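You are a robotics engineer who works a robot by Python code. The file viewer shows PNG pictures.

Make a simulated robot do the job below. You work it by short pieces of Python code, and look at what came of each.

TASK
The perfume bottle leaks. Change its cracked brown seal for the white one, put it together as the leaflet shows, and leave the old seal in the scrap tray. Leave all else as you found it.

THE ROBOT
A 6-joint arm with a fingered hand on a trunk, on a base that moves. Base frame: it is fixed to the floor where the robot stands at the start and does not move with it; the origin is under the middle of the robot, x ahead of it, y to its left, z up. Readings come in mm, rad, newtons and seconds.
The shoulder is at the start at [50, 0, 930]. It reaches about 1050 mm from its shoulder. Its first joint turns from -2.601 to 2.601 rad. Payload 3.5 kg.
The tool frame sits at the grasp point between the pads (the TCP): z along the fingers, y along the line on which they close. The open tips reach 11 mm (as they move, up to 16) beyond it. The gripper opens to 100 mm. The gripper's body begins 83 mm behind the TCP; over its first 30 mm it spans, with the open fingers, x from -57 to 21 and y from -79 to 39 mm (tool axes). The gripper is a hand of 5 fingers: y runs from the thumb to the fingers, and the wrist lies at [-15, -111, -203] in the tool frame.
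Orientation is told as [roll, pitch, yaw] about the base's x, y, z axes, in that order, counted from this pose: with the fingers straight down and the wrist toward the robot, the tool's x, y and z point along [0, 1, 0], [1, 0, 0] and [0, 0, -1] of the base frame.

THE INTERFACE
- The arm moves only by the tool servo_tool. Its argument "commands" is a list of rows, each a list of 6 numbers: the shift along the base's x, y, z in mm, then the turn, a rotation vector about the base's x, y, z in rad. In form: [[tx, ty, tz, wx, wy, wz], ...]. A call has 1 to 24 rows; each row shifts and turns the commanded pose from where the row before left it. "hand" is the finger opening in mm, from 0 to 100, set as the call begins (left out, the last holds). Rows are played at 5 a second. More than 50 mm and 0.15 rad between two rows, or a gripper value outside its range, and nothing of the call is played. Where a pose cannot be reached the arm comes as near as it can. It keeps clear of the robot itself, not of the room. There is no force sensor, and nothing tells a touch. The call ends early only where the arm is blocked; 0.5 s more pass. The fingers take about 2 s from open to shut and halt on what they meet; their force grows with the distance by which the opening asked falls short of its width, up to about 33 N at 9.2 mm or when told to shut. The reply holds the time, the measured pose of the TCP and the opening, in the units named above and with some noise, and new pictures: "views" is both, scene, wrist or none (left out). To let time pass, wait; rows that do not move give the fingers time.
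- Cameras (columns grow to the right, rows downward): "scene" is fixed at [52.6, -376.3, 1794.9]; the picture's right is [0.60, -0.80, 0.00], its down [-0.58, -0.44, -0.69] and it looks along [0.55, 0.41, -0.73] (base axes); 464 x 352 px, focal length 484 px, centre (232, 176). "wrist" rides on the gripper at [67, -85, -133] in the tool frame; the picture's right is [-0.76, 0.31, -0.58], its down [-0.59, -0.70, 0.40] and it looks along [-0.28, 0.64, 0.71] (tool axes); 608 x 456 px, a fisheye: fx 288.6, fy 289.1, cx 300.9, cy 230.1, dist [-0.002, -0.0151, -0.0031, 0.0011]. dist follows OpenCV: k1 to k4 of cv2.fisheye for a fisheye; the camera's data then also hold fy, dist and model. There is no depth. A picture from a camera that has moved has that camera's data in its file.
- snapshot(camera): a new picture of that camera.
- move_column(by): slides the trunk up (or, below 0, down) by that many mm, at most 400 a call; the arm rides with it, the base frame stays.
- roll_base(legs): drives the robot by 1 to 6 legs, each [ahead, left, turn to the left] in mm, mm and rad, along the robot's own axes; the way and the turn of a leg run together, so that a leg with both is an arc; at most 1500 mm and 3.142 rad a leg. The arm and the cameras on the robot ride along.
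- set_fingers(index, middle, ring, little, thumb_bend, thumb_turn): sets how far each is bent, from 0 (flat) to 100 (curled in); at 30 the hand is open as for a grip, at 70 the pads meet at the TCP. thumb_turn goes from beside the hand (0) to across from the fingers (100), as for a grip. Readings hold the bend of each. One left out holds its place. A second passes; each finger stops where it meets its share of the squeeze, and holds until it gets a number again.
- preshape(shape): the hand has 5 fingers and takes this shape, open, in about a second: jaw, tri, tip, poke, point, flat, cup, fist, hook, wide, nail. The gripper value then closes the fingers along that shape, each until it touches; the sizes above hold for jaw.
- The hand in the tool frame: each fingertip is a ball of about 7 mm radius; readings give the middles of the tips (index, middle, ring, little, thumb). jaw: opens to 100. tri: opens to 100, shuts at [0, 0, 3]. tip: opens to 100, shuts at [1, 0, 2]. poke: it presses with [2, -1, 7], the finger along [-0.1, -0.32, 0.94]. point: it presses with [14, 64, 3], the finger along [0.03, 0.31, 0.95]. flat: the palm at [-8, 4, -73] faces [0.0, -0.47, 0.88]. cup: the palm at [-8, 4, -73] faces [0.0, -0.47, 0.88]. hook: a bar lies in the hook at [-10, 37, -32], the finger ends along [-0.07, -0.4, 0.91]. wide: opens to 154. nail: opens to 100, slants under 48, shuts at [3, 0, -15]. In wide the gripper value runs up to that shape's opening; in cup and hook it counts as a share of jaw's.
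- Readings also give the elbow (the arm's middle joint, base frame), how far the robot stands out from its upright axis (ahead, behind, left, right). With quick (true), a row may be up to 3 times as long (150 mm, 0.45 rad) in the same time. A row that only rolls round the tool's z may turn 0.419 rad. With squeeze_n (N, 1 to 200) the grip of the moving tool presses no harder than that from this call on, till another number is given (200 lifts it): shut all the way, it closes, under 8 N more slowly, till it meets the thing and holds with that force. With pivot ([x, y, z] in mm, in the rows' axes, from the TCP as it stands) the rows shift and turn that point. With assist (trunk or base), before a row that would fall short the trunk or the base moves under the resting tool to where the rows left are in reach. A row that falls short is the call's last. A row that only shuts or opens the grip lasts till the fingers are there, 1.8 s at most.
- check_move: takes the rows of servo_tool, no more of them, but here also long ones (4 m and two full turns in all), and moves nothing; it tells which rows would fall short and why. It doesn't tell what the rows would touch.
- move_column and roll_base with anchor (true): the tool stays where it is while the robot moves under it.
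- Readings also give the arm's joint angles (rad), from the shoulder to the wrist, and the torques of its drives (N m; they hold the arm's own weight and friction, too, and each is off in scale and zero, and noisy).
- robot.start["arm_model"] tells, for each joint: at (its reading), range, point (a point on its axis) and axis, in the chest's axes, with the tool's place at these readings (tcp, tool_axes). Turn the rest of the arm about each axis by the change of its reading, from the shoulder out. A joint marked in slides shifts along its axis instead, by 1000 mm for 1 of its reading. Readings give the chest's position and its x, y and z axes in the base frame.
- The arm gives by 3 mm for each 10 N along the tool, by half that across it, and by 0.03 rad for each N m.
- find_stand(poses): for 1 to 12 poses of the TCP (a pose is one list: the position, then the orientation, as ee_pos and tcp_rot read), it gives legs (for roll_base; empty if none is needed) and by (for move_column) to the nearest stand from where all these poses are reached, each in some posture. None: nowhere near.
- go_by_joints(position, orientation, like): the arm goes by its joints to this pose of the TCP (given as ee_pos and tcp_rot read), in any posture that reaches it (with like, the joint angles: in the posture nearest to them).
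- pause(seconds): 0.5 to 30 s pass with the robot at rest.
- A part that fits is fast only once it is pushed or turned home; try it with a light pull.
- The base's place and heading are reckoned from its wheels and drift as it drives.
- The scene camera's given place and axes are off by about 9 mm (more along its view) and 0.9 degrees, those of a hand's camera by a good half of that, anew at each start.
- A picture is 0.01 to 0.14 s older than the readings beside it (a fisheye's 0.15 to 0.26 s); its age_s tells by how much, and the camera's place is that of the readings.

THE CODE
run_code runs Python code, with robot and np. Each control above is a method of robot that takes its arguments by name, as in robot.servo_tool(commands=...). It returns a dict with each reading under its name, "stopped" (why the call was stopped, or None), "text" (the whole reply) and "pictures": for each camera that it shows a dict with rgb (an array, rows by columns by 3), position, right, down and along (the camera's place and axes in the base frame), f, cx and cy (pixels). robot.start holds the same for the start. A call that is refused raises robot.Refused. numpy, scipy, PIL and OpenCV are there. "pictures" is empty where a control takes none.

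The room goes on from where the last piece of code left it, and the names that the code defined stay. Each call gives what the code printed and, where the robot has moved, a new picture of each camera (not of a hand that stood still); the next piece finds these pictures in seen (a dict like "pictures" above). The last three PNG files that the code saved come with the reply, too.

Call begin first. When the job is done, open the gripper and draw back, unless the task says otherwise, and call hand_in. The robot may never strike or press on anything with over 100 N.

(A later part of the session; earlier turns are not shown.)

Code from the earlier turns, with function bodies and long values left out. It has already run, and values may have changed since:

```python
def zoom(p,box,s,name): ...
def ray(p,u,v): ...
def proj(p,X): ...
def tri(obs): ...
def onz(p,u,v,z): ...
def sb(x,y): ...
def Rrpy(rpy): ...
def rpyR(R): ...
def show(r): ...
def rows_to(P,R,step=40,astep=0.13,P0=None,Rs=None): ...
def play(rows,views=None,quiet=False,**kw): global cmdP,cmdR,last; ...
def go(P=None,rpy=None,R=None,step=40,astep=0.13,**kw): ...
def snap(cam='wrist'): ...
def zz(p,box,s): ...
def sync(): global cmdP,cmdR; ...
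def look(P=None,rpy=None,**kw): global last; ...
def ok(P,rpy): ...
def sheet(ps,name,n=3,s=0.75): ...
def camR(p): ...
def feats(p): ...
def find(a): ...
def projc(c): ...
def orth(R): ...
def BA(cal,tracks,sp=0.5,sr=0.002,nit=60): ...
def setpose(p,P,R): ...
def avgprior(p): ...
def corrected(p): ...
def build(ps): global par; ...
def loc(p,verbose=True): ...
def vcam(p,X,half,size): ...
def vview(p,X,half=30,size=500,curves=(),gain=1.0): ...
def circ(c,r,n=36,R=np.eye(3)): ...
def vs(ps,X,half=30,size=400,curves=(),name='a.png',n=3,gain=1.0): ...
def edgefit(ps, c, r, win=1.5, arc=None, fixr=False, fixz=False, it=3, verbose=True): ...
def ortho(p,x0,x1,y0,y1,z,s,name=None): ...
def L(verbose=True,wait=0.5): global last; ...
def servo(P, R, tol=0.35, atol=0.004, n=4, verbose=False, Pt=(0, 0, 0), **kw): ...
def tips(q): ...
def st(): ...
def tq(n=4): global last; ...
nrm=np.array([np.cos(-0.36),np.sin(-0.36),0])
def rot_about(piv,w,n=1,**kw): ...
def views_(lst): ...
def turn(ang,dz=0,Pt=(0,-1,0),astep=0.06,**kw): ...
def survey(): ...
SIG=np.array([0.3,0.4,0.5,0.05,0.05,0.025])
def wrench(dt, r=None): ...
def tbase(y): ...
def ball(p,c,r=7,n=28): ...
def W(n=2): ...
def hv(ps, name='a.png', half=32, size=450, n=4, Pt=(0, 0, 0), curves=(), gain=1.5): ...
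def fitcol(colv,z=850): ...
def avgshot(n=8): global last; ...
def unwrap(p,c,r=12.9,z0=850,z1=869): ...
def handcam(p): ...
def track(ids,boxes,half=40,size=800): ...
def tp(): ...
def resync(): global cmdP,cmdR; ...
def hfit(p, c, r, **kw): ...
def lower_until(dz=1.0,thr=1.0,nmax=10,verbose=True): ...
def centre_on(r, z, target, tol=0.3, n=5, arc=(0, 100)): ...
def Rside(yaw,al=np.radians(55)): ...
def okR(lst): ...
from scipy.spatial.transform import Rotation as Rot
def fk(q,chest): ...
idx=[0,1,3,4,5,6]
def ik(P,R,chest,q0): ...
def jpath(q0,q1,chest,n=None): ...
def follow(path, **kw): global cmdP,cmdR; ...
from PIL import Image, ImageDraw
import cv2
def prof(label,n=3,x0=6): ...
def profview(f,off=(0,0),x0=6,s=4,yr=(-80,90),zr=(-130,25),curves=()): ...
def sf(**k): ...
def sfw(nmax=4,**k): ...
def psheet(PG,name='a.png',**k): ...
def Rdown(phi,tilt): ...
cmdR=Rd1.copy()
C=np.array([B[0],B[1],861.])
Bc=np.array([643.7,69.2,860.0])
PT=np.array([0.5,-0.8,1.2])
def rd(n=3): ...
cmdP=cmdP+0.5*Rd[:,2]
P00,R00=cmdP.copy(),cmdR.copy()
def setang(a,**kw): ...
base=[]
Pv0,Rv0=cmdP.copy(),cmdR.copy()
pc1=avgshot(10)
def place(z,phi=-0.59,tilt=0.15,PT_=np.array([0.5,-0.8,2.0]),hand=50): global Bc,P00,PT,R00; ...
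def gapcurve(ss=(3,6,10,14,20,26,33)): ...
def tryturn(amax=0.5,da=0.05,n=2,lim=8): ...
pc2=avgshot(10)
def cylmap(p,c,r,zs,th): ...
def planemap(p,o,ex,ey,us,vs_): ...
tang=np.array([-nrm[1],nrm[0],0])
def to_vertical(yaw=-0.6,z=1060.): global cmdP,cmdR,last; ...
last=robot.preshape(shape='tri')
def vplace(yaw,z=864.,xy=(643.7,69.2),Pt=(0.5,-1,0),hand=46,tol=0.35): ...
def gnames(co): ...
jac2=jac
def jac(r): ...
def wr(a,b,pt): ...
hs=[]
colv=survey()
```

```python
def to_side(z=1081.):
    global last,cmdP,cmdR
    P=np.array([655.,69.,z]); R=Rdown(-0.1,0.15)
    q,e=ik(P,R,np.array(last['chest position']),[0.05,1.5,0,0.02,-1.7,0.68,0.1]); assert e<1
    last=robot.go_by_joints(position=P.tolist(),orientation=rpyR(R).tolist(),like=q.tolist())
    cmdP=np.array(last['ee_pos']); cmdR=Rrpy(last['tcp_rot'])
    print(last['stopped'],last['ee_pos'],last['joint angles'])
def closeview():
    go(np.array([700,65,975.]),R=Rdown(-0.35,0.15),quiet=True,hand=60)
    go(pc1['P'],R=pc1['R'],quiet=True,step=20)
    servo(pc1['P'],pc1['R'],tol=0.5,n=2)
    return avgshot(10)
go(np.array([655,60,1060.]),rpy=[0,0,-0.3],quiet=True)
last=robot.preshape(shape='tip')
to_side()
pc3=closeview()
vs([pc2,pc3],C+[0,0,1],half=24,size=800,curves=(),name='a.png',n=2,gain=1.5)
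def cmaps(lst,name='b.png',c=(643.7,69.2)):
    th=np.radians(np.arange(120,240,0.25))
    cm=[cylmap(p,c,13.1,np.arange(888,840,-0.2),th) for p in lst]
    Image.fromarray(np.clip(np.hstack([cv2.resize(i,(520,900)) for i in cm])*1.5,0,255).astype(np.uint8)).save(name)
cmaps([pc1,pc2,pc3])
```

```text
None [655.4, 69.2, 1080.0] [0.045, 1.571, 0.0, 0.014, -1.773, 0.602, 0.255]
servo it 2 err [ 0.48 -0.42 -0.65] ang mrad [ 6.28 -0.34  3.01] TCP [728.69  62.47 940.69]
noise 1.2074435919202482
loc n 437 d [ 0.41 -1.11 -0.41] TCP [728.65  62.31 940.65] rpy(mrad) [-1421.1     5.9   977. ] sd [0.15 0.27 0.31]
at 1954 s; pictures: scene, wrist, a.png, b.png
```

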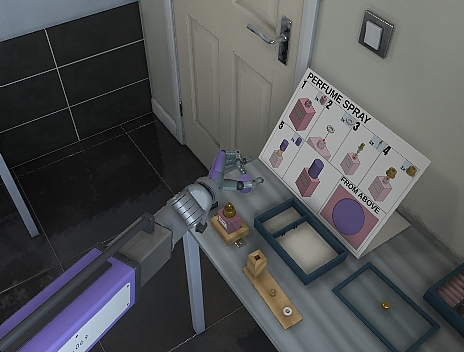

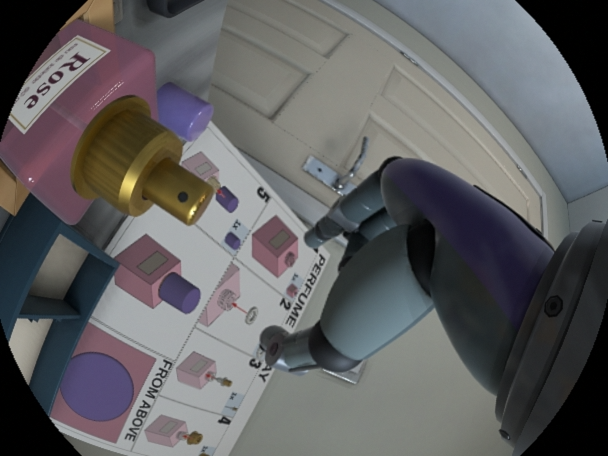

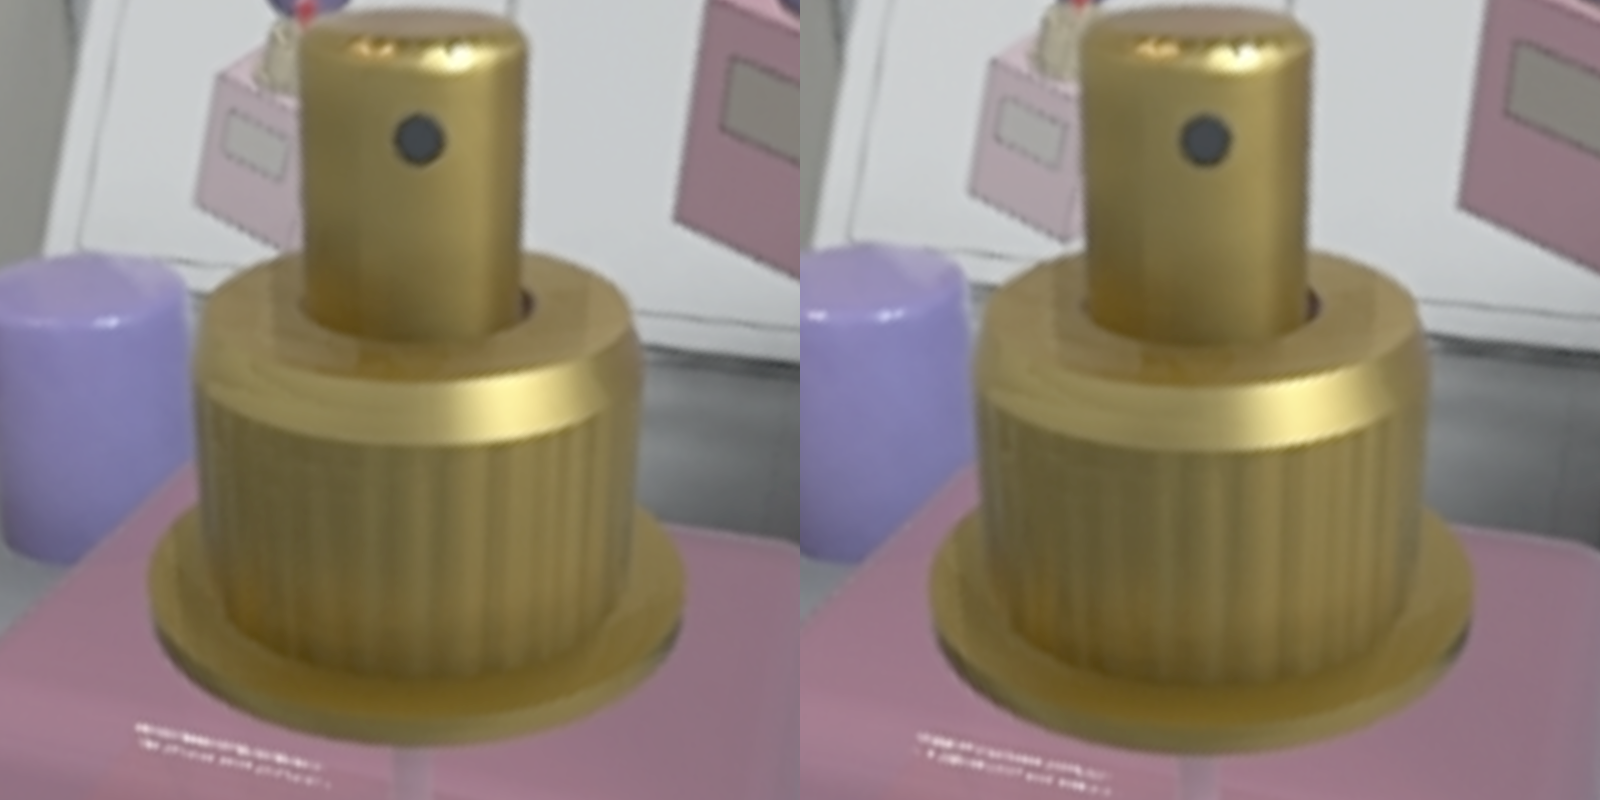

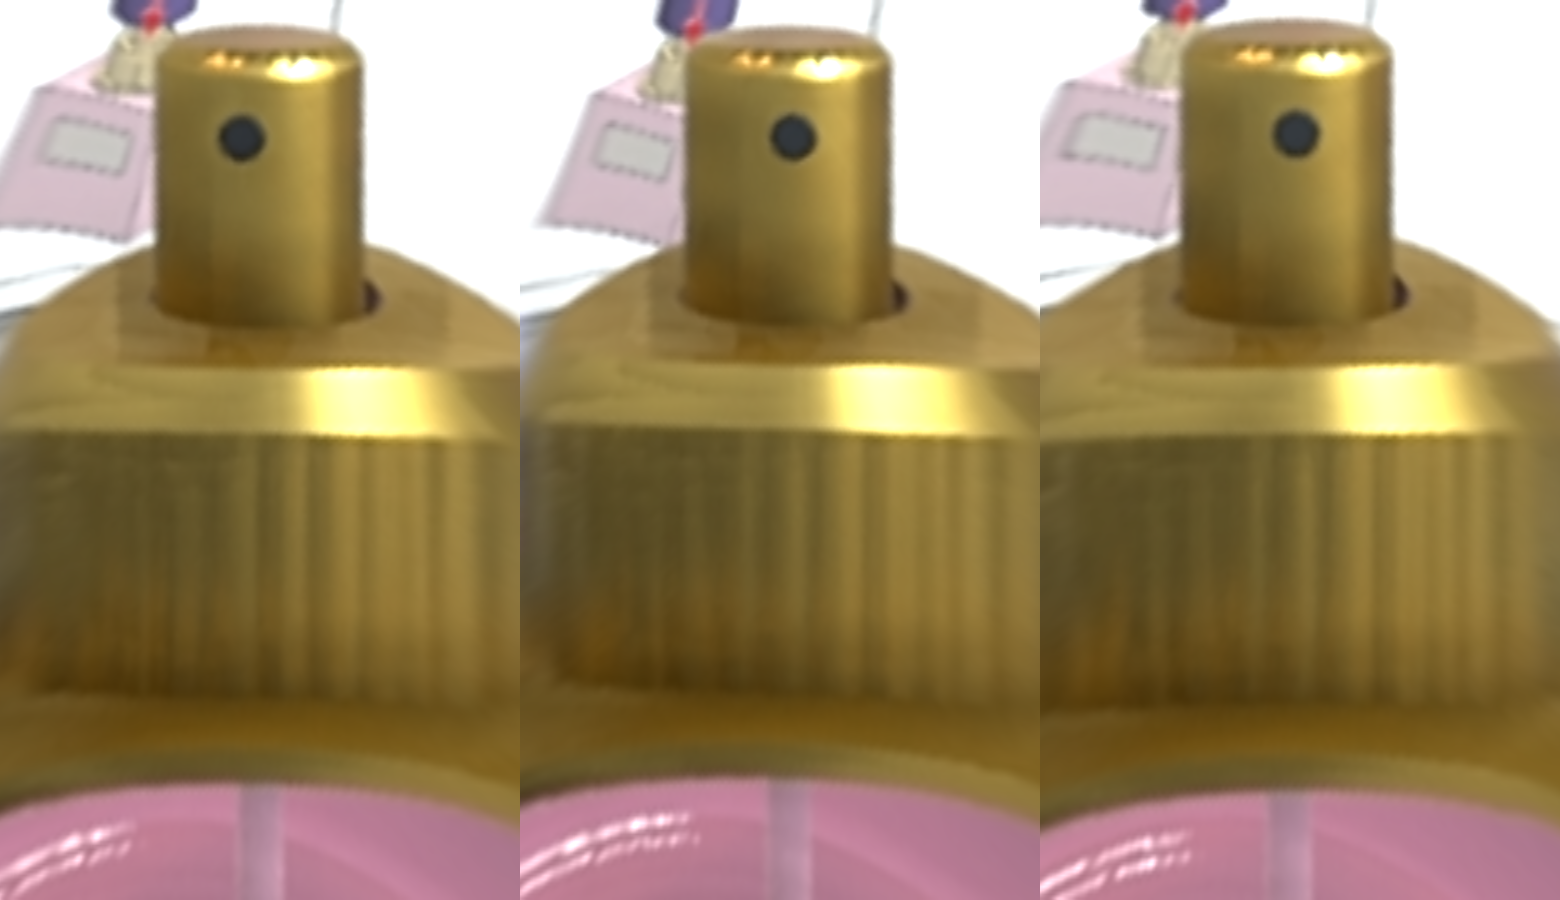

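```python
go(Pv0+[0,0,18],R=Rv0,quiet=True,step=25)
def grip33():
    play([[0]*6]*4,quiet=True,hand=32)
    play([[0]*6]*7,quiet=True,hand=0,squeeze_n=8)
    play([[0]*6]*4,quiet=True,hand=0,squeeze_n=18)
    play([[0]*6]*6,quiet=True,hand=0,squeeze_n=200)
    T=np.array(last['fingertips']); print('grip',np.linalg.norm(T[0]-T[4]).round(1),T[[0,4]].tolist())
def release():
    play([[0]*6]*3,quiet=True,hand=0,squeeze_n=12)
    play([[0]*6]*4,quiet=True,hand=26,squeeze_n=5)
    play([[0]*6]*5,quiet=True,hand=55)
def tryturn(phi0,amax=0.5,da=0.05,n=2,lim=8,dzr=0.):
    hs=[snap()]
    for i in range(1,int(round(amax/da))+1):
        a_=i*da; Rz=Rot.from_rotvec([0,0,a_]).as_matrix()
        follow([(Bc+Rz@(P00-Bc)+np.array([0,0,dzr*a_]),Rz@R00)]); a=rd(n); p=snap(); hs.append(p)
        j=int(np.clip(round((phi0+a_+0.59)/0.05),0,len(base)-1)); w=wr(a,base[j],Bc)
        d=np.linalg.norm(a['tips'][0]-a['tips'][4])
        print(round(a_,2),d.round(1),a['tips'][[0,4]].tolist(),w.round(2))
        if np.linalg.norm(w[:3])>lim or d<27.5: break
    return hs
place(865.0,phi=-0.37)
grip33()
hs=tryturn(-0.37,0.55,dzr=2.0)
vs(hs,Bc+[0,0,3],half=25,size=400,name='a.png',n=4,gain=1.5)
```

```text
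placed, err [1.19 0.18 0.33]
grip 32.3 [[1.4, 14.0, 3.3], [-0.2, -18.3, 3.2]]
0.05 29.6 [[0.8, 13.0, 2.6], [0.9, -16.6, 3.1]] [-0.19  0.11  0.83  0.02  0.19  0.04]
0.1 29.6 [[0.8, 13.0, 2.6], [0.9, -16.6, 3.1]] [-0.42  0.14 -0.57  0.02 -0.03 -0.01]
0.15 30.2 [[1.2, 13.6, 2.7], [0.9, -16.6, 3.1]] [-1.57  0.67 -3.42  0.11 -0.24 -0.06]
0.2 30.2 [[1.2, 13.6, 2.7], [0.9, -16.6, 3.1]] [-1.73  0.07 -2.37  0.07  0.04  0.18]
0.25 23.7 [[1.0, 11.1, 2.9], [0.7, -12.6, 1.8]] [-7.29 -0.42 -4.82  0.14 -0.25  0.11]
at 1977 s; pictures: scene, wrist, a.png
```

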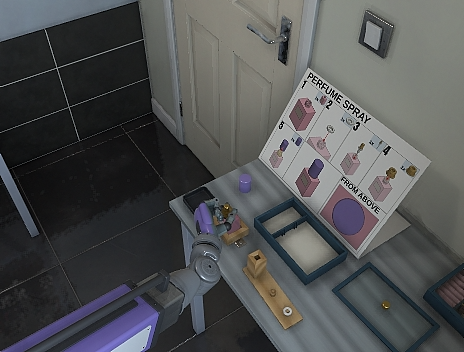

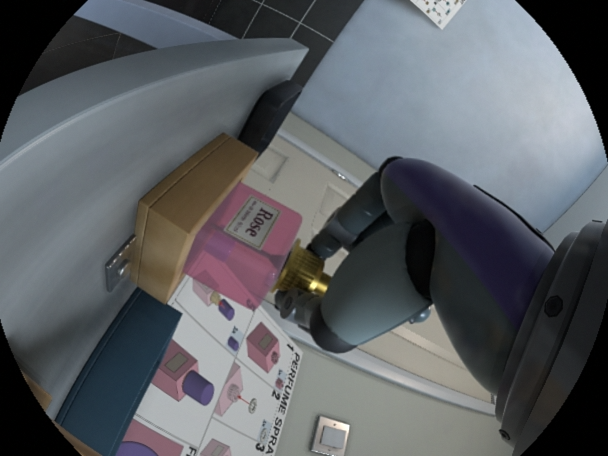

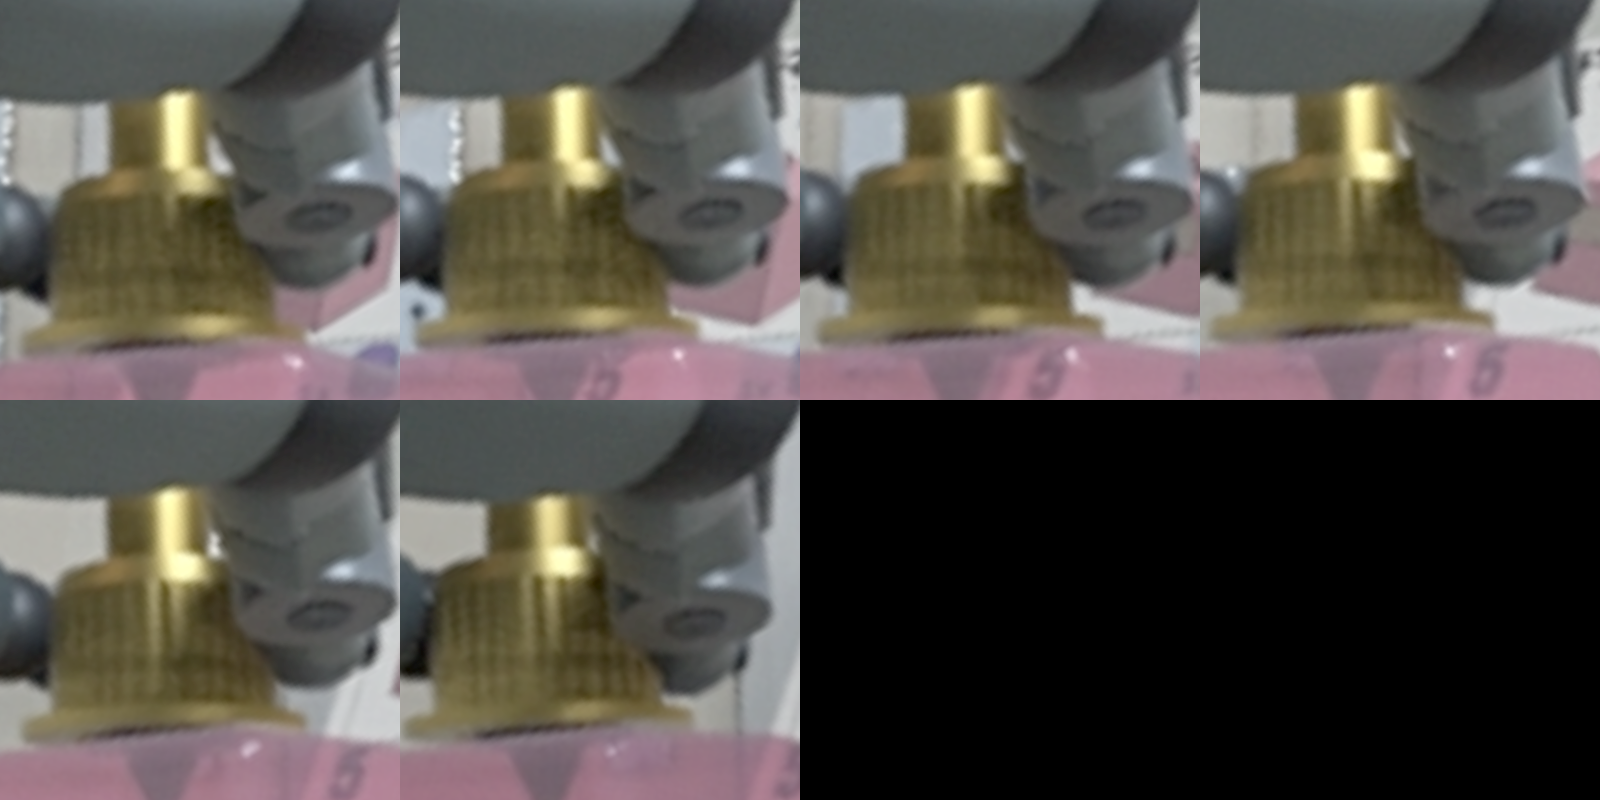

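```python
release(); print(wr(rd(2),base[9],Bc).round(2))
go(cmdP+[0,0,45],R=cmdR,quiet=True,step=15)
def closeview2():
    go(Pv0+[0,0,18],R=Rv0,quiet=True,astep=0.08,hand=60)
    go(pc1['P'],R=pc1['R'],quiet=True,step=25)
    servo(pc1['P'],pc1['R'],tol=0.7,n=2)
    return avgshot(10)
pc4=closeview2()
def axisfit(p):
    # flange rim (front arc) at fixed r, free x,y with z fixed; nozzle by centroid
    c=edgefit([p],np.array([643.6,69.3,849.3]),16.9,win=2.0,fixr=True,fixz=True,verbose=False)
    return c
for p in (pc1,pc2,pc3,pc4):
    try: print(axisfit(p))
    except Exception as ex: print('err',ex)
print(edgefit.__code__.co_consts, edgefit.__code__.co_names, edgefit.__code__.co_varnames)
vs([pc3,pc4],C+[0,0,1],half=24,size=800,curves=(),name='a.png',n=2,gain=1.5)
```

```text
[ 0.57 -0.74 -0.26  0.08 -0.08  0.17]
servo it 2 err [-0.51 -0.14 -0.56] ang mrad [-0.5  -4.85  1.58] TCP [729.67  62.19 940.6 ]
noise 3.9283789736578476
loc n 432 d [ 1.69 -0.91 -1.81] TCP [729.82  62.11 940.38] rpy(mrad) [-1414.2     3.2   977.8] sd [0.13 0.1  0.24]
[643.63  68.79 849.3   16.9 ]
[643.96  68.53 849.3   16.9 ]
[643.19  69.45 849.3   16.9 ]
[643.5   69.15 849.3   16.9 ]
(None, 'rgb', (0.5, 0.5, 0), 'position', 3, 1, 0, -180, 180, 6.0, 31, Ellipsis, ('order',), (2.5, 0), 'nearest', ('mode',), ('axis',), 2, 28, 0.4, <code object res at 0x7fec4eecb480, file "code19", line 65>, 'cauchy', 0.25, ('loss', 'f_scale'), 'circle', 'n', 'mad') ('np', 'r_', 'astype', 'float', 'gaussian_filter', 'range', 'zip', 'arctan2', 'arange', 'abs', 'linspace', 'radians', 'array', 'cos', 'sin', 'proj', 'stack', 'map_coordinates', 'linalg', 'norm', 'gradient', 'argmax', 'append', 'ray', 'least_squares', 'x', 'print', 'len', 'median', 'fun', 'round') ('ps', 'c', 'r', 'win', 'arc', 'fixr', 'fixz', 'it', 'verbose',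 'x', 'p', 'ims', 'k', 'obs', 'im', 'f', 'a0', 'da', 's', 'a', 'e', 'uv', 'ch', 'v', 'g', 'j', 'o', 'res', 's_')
at 1994 s; pictures: scene, wrist, a.png
```

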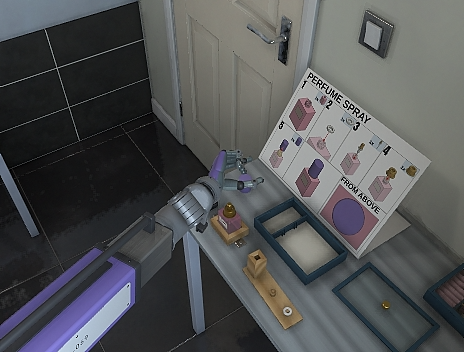

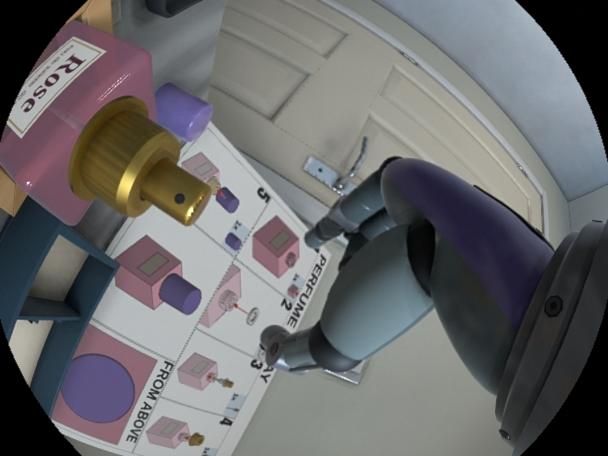

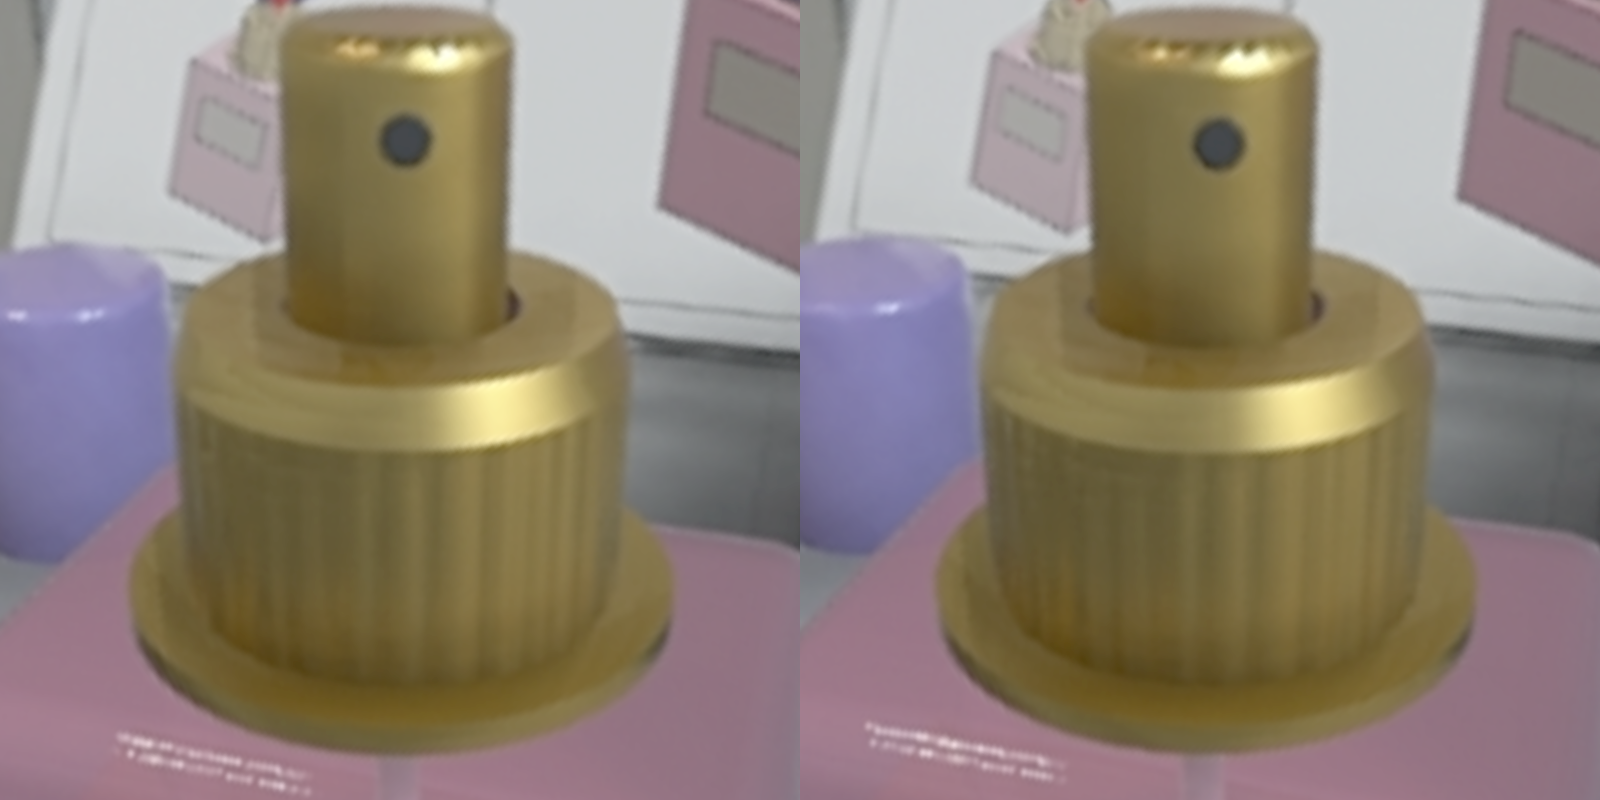

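```python
import matplotlib
matplotlib.use('Agg')
import matplotlib.pyplot as plt
from scipy.ndimage import gaussian_filter1d
def labeltwist(p,c):
    # fit twist from the slope of the label's top edge
    im=planemap(p,np.array([c[0],c[1],0])-19*nrm,-tang,np.array([0,0,1.]),np.arange(-13,15,0.2),np.arange(842,828,-0.1))
    g=im[...,1]; d=gaussian_filter1d(g,2,axis=0,order=1); j=d.argmax(0)
    us=np.arange(-13,15,0.2); zs=842-0.1*j
    X=[np.array([c[0],c[1],0])-19*nrm-tang*u+np.array([0,0,z]) for u,z in zip(us,zs)]
    cp=np.array(p['position']); z0=np.median(zs)
    Y=np.array([cp+(x-cp)*(z0-cp[2])/(x[2]-cp[2]) for x in X])
    k=np.polyfit((Y-Y.mean(0))@tang,(Y-Y.mean(0))@nrm,1)[0]
    return -np.degrees(np.arctan(k)),z0
fig,axs=plt.subplots(figsize=(15,7))
thd=np.arange(140,240,0.25)
for i,p in enumerate((pc1,pc2,pc3,pc4)):
    c=axisfit(p)[:2]
    m=cylmap(p,c,13.1,np.arange(863,854,-0.25),np.radians(thd))[...,:2].mean((0,2))
    hp=m-gaussian_filter1d(m,24)
    axs.plot(thd,hp+i*8)
    ph=[(n,abs(np.sum((hp*np.exp(-1j*n*np.radians(thd)))[thd>172]))) for n in range(24,48)]
    nb=max(ph,key=lambda t:t[1])[0]
    print(i+1,c.round(2),'twist',np.round(labeltwist(p,c),2),'N',nb,[round(-np.angle(np.sum((hp*np.exp(-1j*n*np.radians(thd-200)))[(thd>175)&(thd<225)]))/n*57.3,2) for n in (30,32,36)])
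axs.grid(); fig.savefig('a.png')
```

```text
Traceback (most recent call last):
  File "code135", line 1, in <module>
    import matplotlib
ModuleNotFoundError: No module named 'matplotlib'
at 1994 s; pictures: none, as the robot has not moved
```

```python
from scipy.ndimage import gaussian_filter1d
def labeltwist(p,c):
    im=planemap(p,np.array([c[0],c[1],0])-19*nrm,-tang,np.array([0,0,1.]),np.arange(-13,15,0.2),np.arange(842,828,-0.1))
    g=im[...,1]; d=gaussian_filter1d(g,2,axis=0,order=1); j=d.argmax(0)
    us=np.arange(-13,15,0.2); zs=842-0.1*j
    X=[np.array([c[0],c[1],0])-19*nrm-tang*u+np.array([0,0,z]) for u,z in zip(us,zs)]
    cp=np.array(p['position']); z0=np.median(zs)
    Y=np.array([cp+(x-cp)*(z0-cp[2])/(x[2]-cp[2]) for x in X])
    k=np.polyfit((Y-Y.mean(0))@tang,(Y-Y.mean(0))@nrm,1)[0]
    return -np.degrees(np.arctan(k)),z0
thd=np.arange(140,240,0.25)
def ribs(lst,name='a.png'):
    S_=Image.new('RGB',(1400,120*len(lst)+40),'white'); D=ImageDraw.Draw(S_)
    for t in range(140,241,10): D.line([(t-140)*14,0,(t-140)*14,S_.size[1]],fill=(200,200,200)); D.text(((t-140)*14+2,2),str(t),fill='black')
    for i,p in enumerate(lst):
        c=axisfit(p)[:2]
        m=cylmap(p,c,13.1,np.arange(863,854,-0.25),np.radians(thd))[...,:2].mean((0,2))
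        hp=m-gaussian_filter1d(m,24)
        D.line([((t-140)*14,80+120*i-h*8) for t,h in zip(thd,hp)],fill='blue',width=2)
        ph=[(n,abs(np.sum((hp*np.exp(-1j*n*np.radians(thd)))[thd>172]))) for n in range(24,48)]
        nb=max(ph,key=lambda t:t[1])[0]
        print(i+1,c.round(2),'twist',np.round(labeltwist(p,c),2),'N',nb,[round(-np.angle(np.sum((hp*np.exp(-1j*n*np.radians(thd-200)))[(thd>175)&(thd<225)]))/n*57.3,2) for n in (30,32,36)])
    S_.save(name)
ribs([pc1,pc2,pc3,pc4])
```

```text
1 [643.63  68.79] twist [  3.24 835.  ] N 29 [np.float64(-1.86), np.float64(-2.08), np.float64(-4.24)]
2 [643.96  68.53] twist [  2.58 834.95] N 28 [np.float64(4.64), np.float64(3.56), np.float64(1.91)]
3 [643.19  69.45] twist [  2.46 834.8 ] N 28 [np.float64(-5.82), np.float64(4.9), np.float64(3.47)]
4 [643.5   69.15] twist [  2.64 834.75] N 27 [np.float64(-1.82), np.float64(-2.67), np.float64(-3.02)]
at 1994 s; pictures: a.png
```

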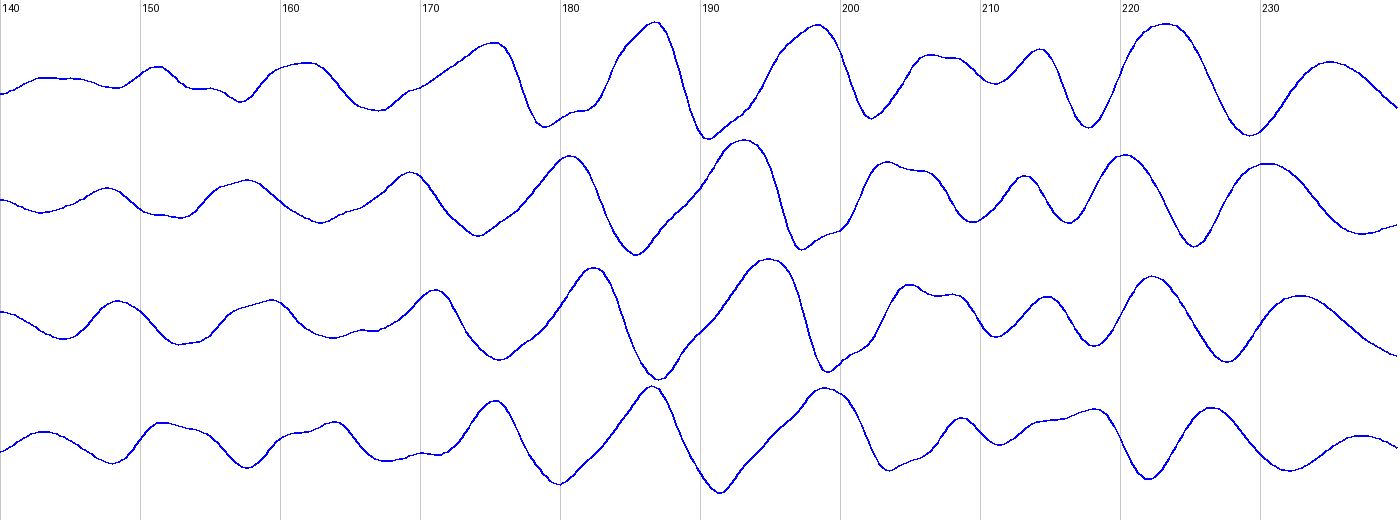

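```python
go(Pv0+[0,0,18],R=Rv0,quiet=True,step=25)
Bxy=np.array([643.4,69.3])
TILT=0.15
place(864.5,phi=-0.59,PT_=np.array([0.5,-0.8,3.0]),hand=56)
Bc=np.array([*Bxy,864.5])
off0=cmdP+cmdR@PT-np.array([643.7,69.0,864.5]); dR0=cmdR@Rdown(-0.59,TILT).T
print(off0)
def sidepose(phi,corr=np.zeros(3)):
    R=Rdown(phi,TILT); return (Bc+off0+corr-R@PT,R)
follow([sidepose(f_) for f_ in np.arange(-0.65,-1.26,-0.06)])
phis=np.arange(-1.2,0.16,0.075); sw=[]
for f_ in phis:
    follow([sidepose(f_)]); a=rd(3); q=L(verbose=False,wait=0); a['L']=q; sw.append(a)
    print(round(f_,2),'read',(a['P']+a['R']@PT-Bc).round(1),'cam',(q['P']+q['R']@PT-Bc).round(1),a['q'].round(2),last['stopped'])
vs([a['L'] for a in sw[::2]],Bc,half=30,size=320,name='a.png',n=5,gain=1.5,curves=[circ([*Bxy,850],16.9)])
```

```text
placed, err [ 0.93 -0.52  0.28]
[ 1.23  0.56 -1.63]
-1.2 read [-0.1  0.  -0.5] cam [ 0.2 -0.2  0.1] [-0.39  1.21  0.    0.12  1.47  0.94 -2.7 ] None
-1.12 read [ 0.5 -0.6 -0.5] cam [ 1.  -1.1 -0.7] [-0.38  1.2   0.    0.1   1.42  0.86 -2.67] None
-1.05 read [ 0.8 -0.3 -0.2] cam [ 1.3 -0.8 -0.1] [-0.36  1.19  0.    0.09  1.36  0.77 -2.64] None
-0.98 read [ 0.3 -1.2 -0.1] cam [ 1.1 -1.5 -0.3] [-0.34  1.18  0.    0.08  1.29  0.69 -2.59] None
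-0.9 read [ 0.3 -1.1  0.6] cam [ 0.6 -1.7  0.1] [-0.31  1.17  0.    0.07  1.2   0.6  -2.53] None
-0.83 read [ 1.6  0.2 -0.1] cam [ 1.3 -0.7  0.6] [-0.29  1.17  0.    0.06  1.08  0.52 -2.43] None
-0.75 read [ 1.4 -1.2 -0.4] cam [ 1.1 -0.6  1. ] [-0.26  1.16  0.    0.05  0.94  0.44 -2.32] None
-0.68 read [ 1.1  0.2 -0.4] cam [ 1.8 -0.5  0.8] [-0.22  1.16  0.    0.04  0.73  0.37 -2.14] None
-0.6 read [1.  0.5 0.3] cam [ 2.3 -1.3  1. ] [-0.19  1.15  0.    0.04  0.44  0.32 -1.88] None
-0.53 read [ 1.8 -1.   0.3] cam [ 1.5 -1.   0.3] [-0.15  1.15  0.    0.04  0.09  0.3  -1.56] None
-0.45 read [-0.1 -1.4 -0.8] cam [ 0.5 -0.7 -0.3] [-0.12  1.14  0.    0.03 -0.26  0.31 -1.24] None
-0.38 read [ 1.4 -0.5  0.9] cam [ 1.4 -0.6  0.6] [-0.08  1.14  0.    0.03 -0.6   0.35 -0.94] None
-0.3 read [ 1.  -0.3  0.4] cam [ 1.6 -0.7 -0. ] [-0.05  1.15  0.    0.03 -0.84  0.42 -0.72] None
-0.23 read [ 0.3 -0.6  0. ] cam [ 1.1 -0.7 -0.6] [-0.01  1.15  0.    0.04 -1.01  0.49 -0.58] None
-0.15 read [ 0.1 -1.5  0. ] cam [ 1.5 -1.8 -0.6] [ 0.03  1.15  0.    0.04 -1.14  0.58 -0.49] None
-0.08 read [ 1.8 -2.3 -0.4] cam [ 2.  -1.4 -1.3] [ 0.06  1.16  0.    0.05 -1.24  0.67 -0.42] None
-0.0 read [-0.2 -0.5  0.2] cam [ 1.8 -0.9  0.2] [ 0.09  1.17  0.    0.06 -1.32  0.76 -0.36] None
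0.07 read [-0.1 -0.2 -0.3] cam [ 2.4 -0.4 -1.3] [ 0.11  1.17  0.    0.07 -1.39  0.85 -0.32] None
0.15 read [ 1.4 -1.  -1.6] cam [ 1.9 -1.4 -0.5] [ 0.14  1.18  0.    0.08 -1.44  0.94 -0.3 ] None
at 2047 s; pictures: scene, wrist, a.png
```

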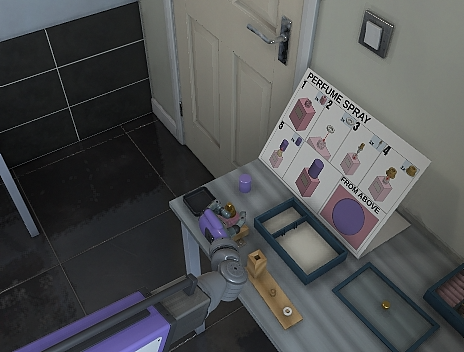

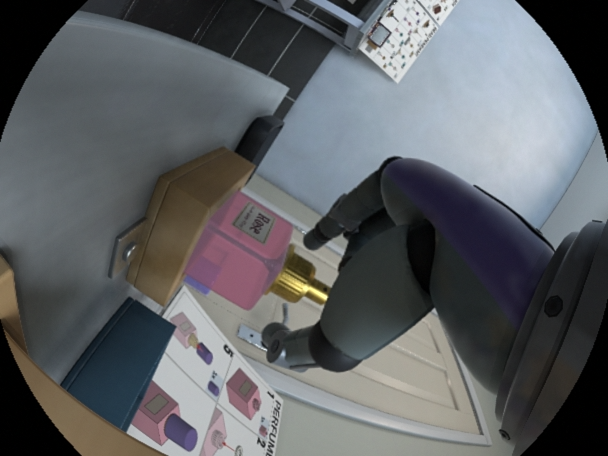

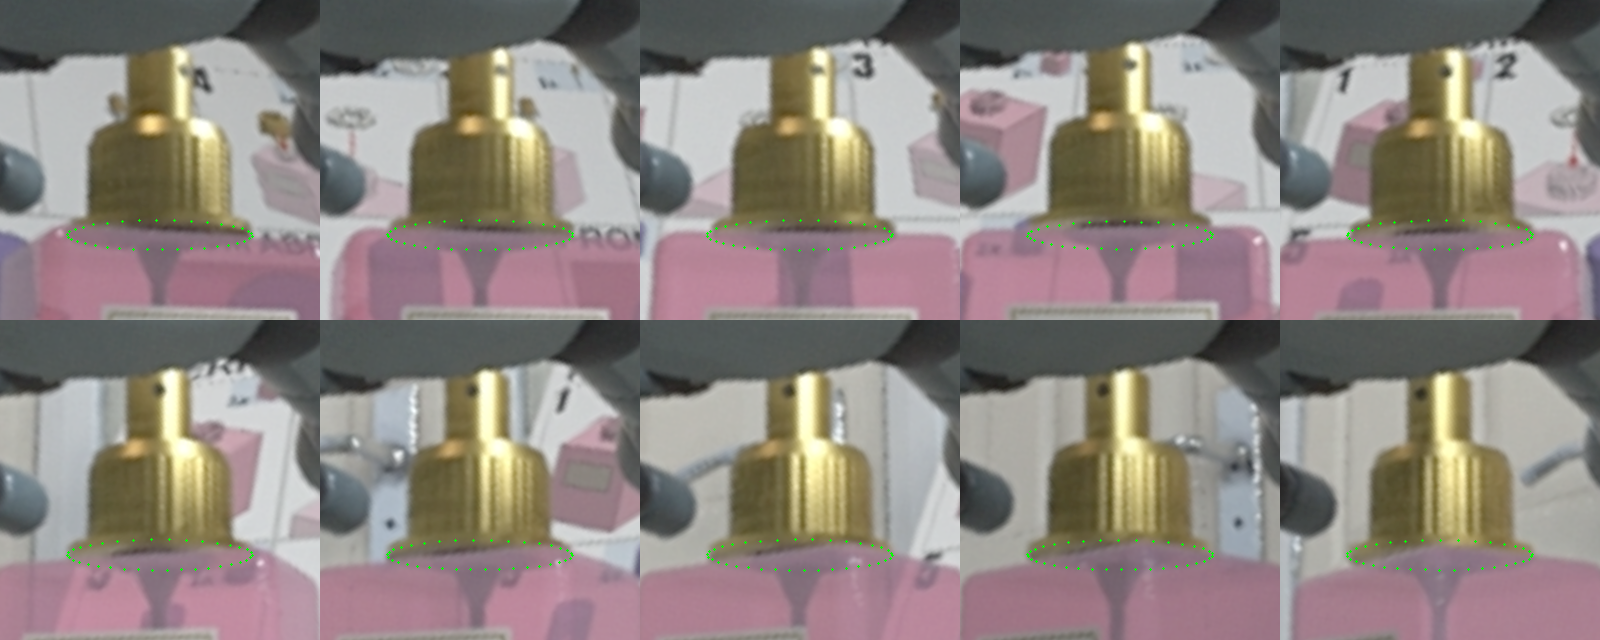

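```python
E=np.array([a['L']['P']+a['L']['R']@PT-Bc for a in sw])
cf=np.polyfit(phis,E,1); print(cf.round(2))
def spose(phi,extra=np.zeros(3)): return sidepose(phi,-(cf[0]*phi+cf[1])+extra)
def stroke(phi0,phi1,da=0.14,dmin=28.5,extra=np.zeros(3),dzr=0.5,lim=9):
    hs=[snap()]; n_=int(np.ceil(abs(phi1-phi0)/da))
    for f_ in np.linspace(phi0,phi1,n_+1)[1:]:
        follow([spose(f_,extra+np.array([0,0,dzr*(f_-phi0)]))])
        T=np.array(last['fingertips']); d=np.linalg.norm(T[0]-T[4])
        a=dict(t=np.array(last['joint torques']),q=np.array(last['joint angles']),ch=np.array(last['chest position']))
        bt=np.array([np.interp(f_,phis,[s_['t'][j] for s_ in sw]) for j in range(7)])
        w=wr(a,dict(t=bt),Bc); hs.append(snap())
        print(round(f_,2),d.round(1),T[[0,4]].tolist(),w.round(2))
        if d<dmin or np.linalg.norm(w[:3])>lim: break
    return hs
follow([spose(f_) for f_ in np.arange(0.1,-1.27,-0.1)]); follow([spose(-1.2)])
for i in range(2):
    q=L(verbose=False); print(q['R'].T@(Bc-q['P']))
grip33()
hs=stroke(-1.2,0.15)
vs(hs,Bc+[0,0,3],half=25,size=400,name='a.png',n=4,gain=1.5)
```

```text
[[ 0.9  -0.13 -0.6 ]
 [ 1.87 -1.02 -0.37]]
[-0.78 -2.35  3.23]
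[-0.9  -2.19  3.27]
grip 35.0 [[1.0, 15.4, 2.4], [-1.4, -19.5, 2.3]]
-1.06 35.6 [[1.2, 17.2, 3.2], [-0.7, -18.3, 1.9]] [ 0.9   1.83 -0.74 -0.09 -0.26  0.08]
-0.93 35.2 [[0.1, 17.7, 3.1], [0.1, -17.5, 1.9]] [1.   1.53 0.53 0.12 0.18 0.19]
-0.8 34.5 [[0.1, 17.7, 3.1], [0.6, -16.8, 1.6]] [ 0.53  2.55 -0.25  0.07 -0.47  0.29]
-0.66 34.5 [[0.1, 17.7, 3.1], [0.6, -16.8, 1.6]] [ 1.01  0.48  0.51  0.08 -0.05  0.18]
-0.52 34.5 [[0.1, 17.7, 3.1], [0.6, -16.8, 1.6]] [ 1.19  1.06  0.8   0.25 -0.24  0.61]
-0.39 34.5 [[0.1, 17.7, 3.1], [0.6, -16.8, 1.6]] [-0.42 -1.44 -0.22  0.21 -0.45  0.58]
-0.26 33.9 [[0.7, 16.5, 3.3], [-0.3, -17.3, 1.6]] [-0.04  1.22  2.2  -0.1   0.53 -0.05]
-0.12 33.9 [[0.7, 16.5, 3.3], [-0.3, -17.3, 1.6]] [-0.47  1.57  1.04 -0.01  0.07 -0.13]
0.01 33.9 [[0.7, 16.5, 3.3], [-0.3, -17.3, 1.6]] [ 0.7  -1.37  2.55 -0.03  0.32  0.56]
0.15 33.9 [[0.7, 16.5, 3.3], [-0.3, -17.3, 1.6]] [-0.6   1.54  1.75 -0.06 -0.04 -0.32]
at 2068 s; pictures: scene, wrist, a.png
```

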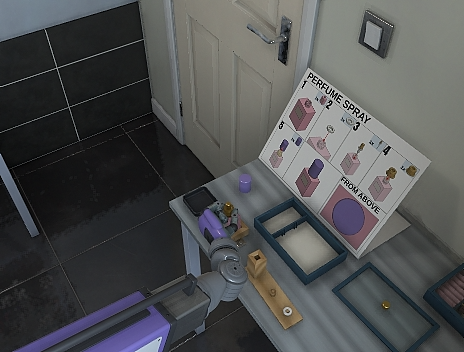

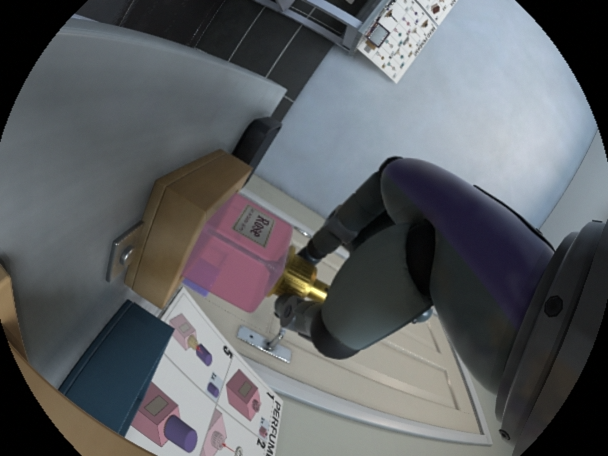

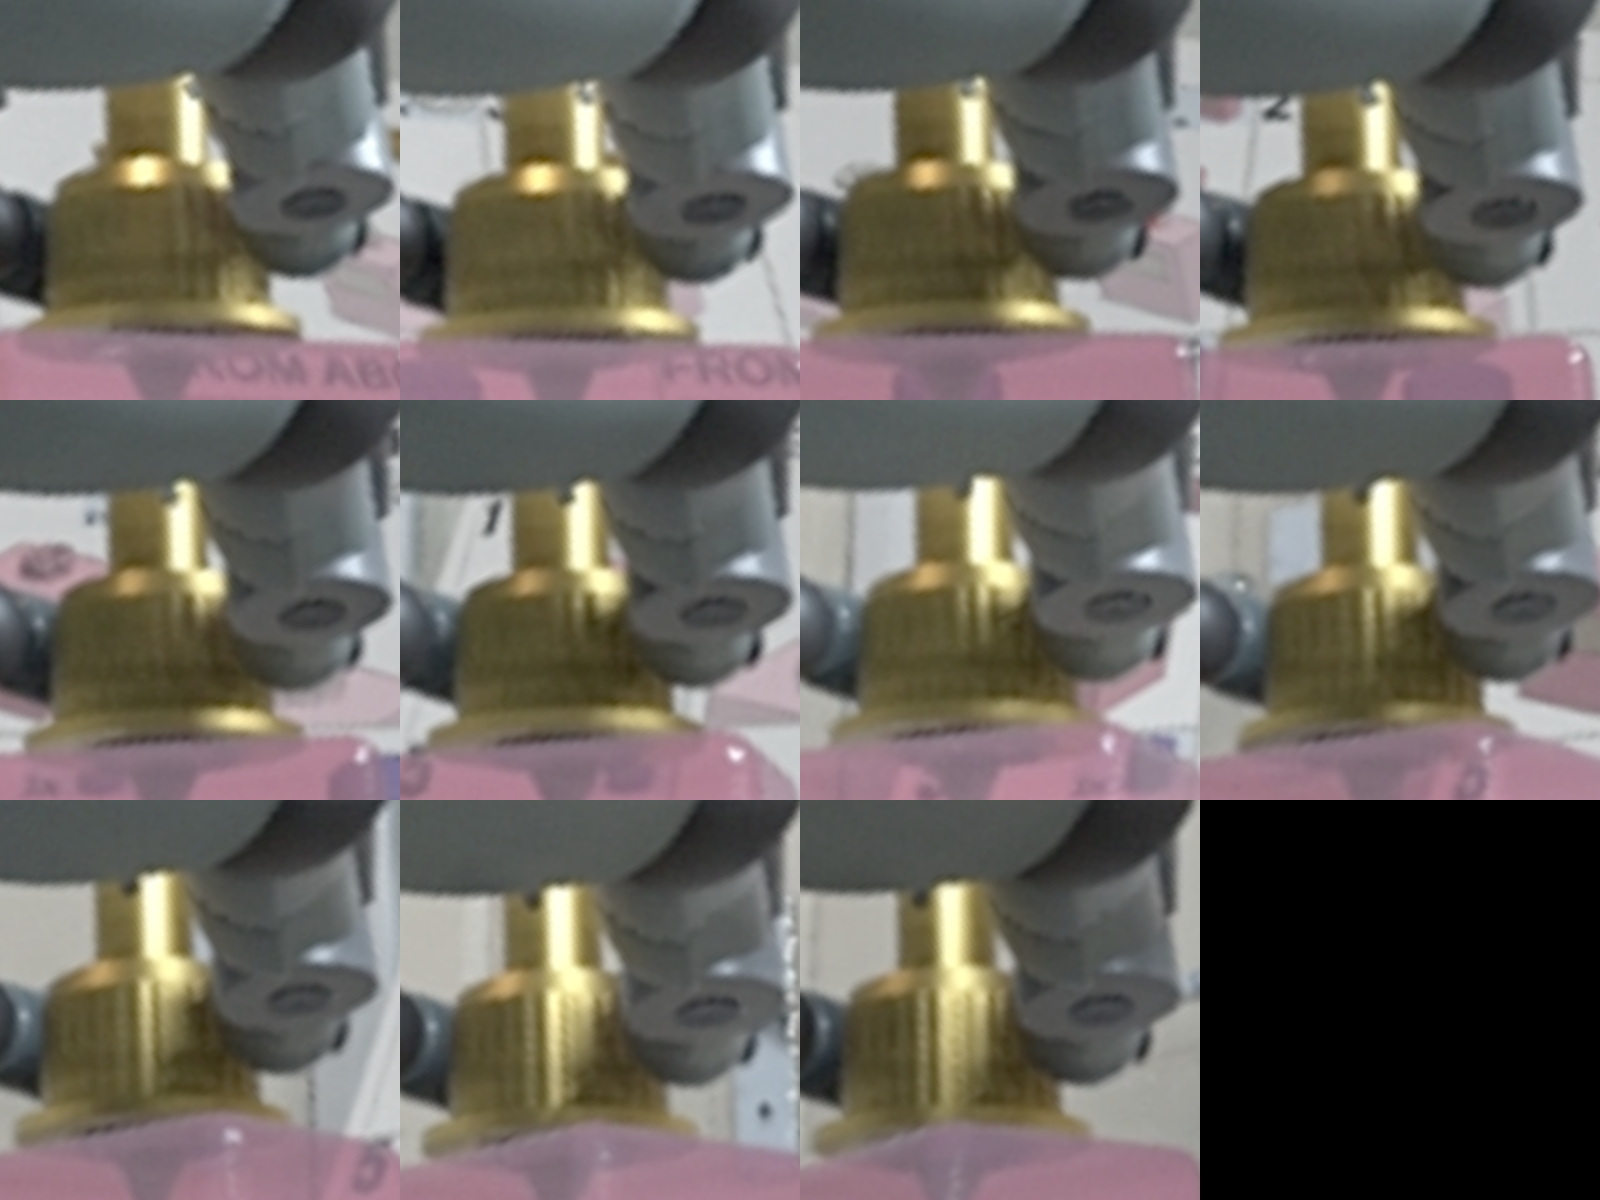

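```python
hs_s1=hs
release()
go(cmdP+[0,0,45],R=cmdR,quiet=True,step=15)
pc5=closeview2()
vs([pc4,pc5],C+[0,0,1],half=24,size=800,curves=(),name='a.png',n=2,gain=1.5)
ribs([pc1,pc4,pc5],'b.png')
```

```text
servo it 1 err [-0.19 -0.59  0.48] ang mrad [ 2.91 -0.29 -0.24] TCP [729.35  62.64 939.57]
noise 1.2041645761227528
loc n 455 d [-0.01 -0.3  -1.76] TCP [729.38  62.66 939.33] rpy(mrad) [-1420.1     3.2   979.5] sd [0.14 0.24 0.33]
1 [643.63  68.79] twist [  3.24 835.  ] N 29 [np.float64(-1.86), np.float64(-2.08), np.float64(-4.24)]
2 [643.5   69.15] twist [  2.64 834.75] N 27 [np.float64(-1.82), np.float64(-2.67), np.float64(-3.02)]
3 [643.21  69.2 ] twist [  3.99 834.6 ] N 35 [np.float64(0.51), np.float64(-0.95), np.float64(-1.52)]
at 2084 s; pictures: scene, wrist, a.png, b.png
```

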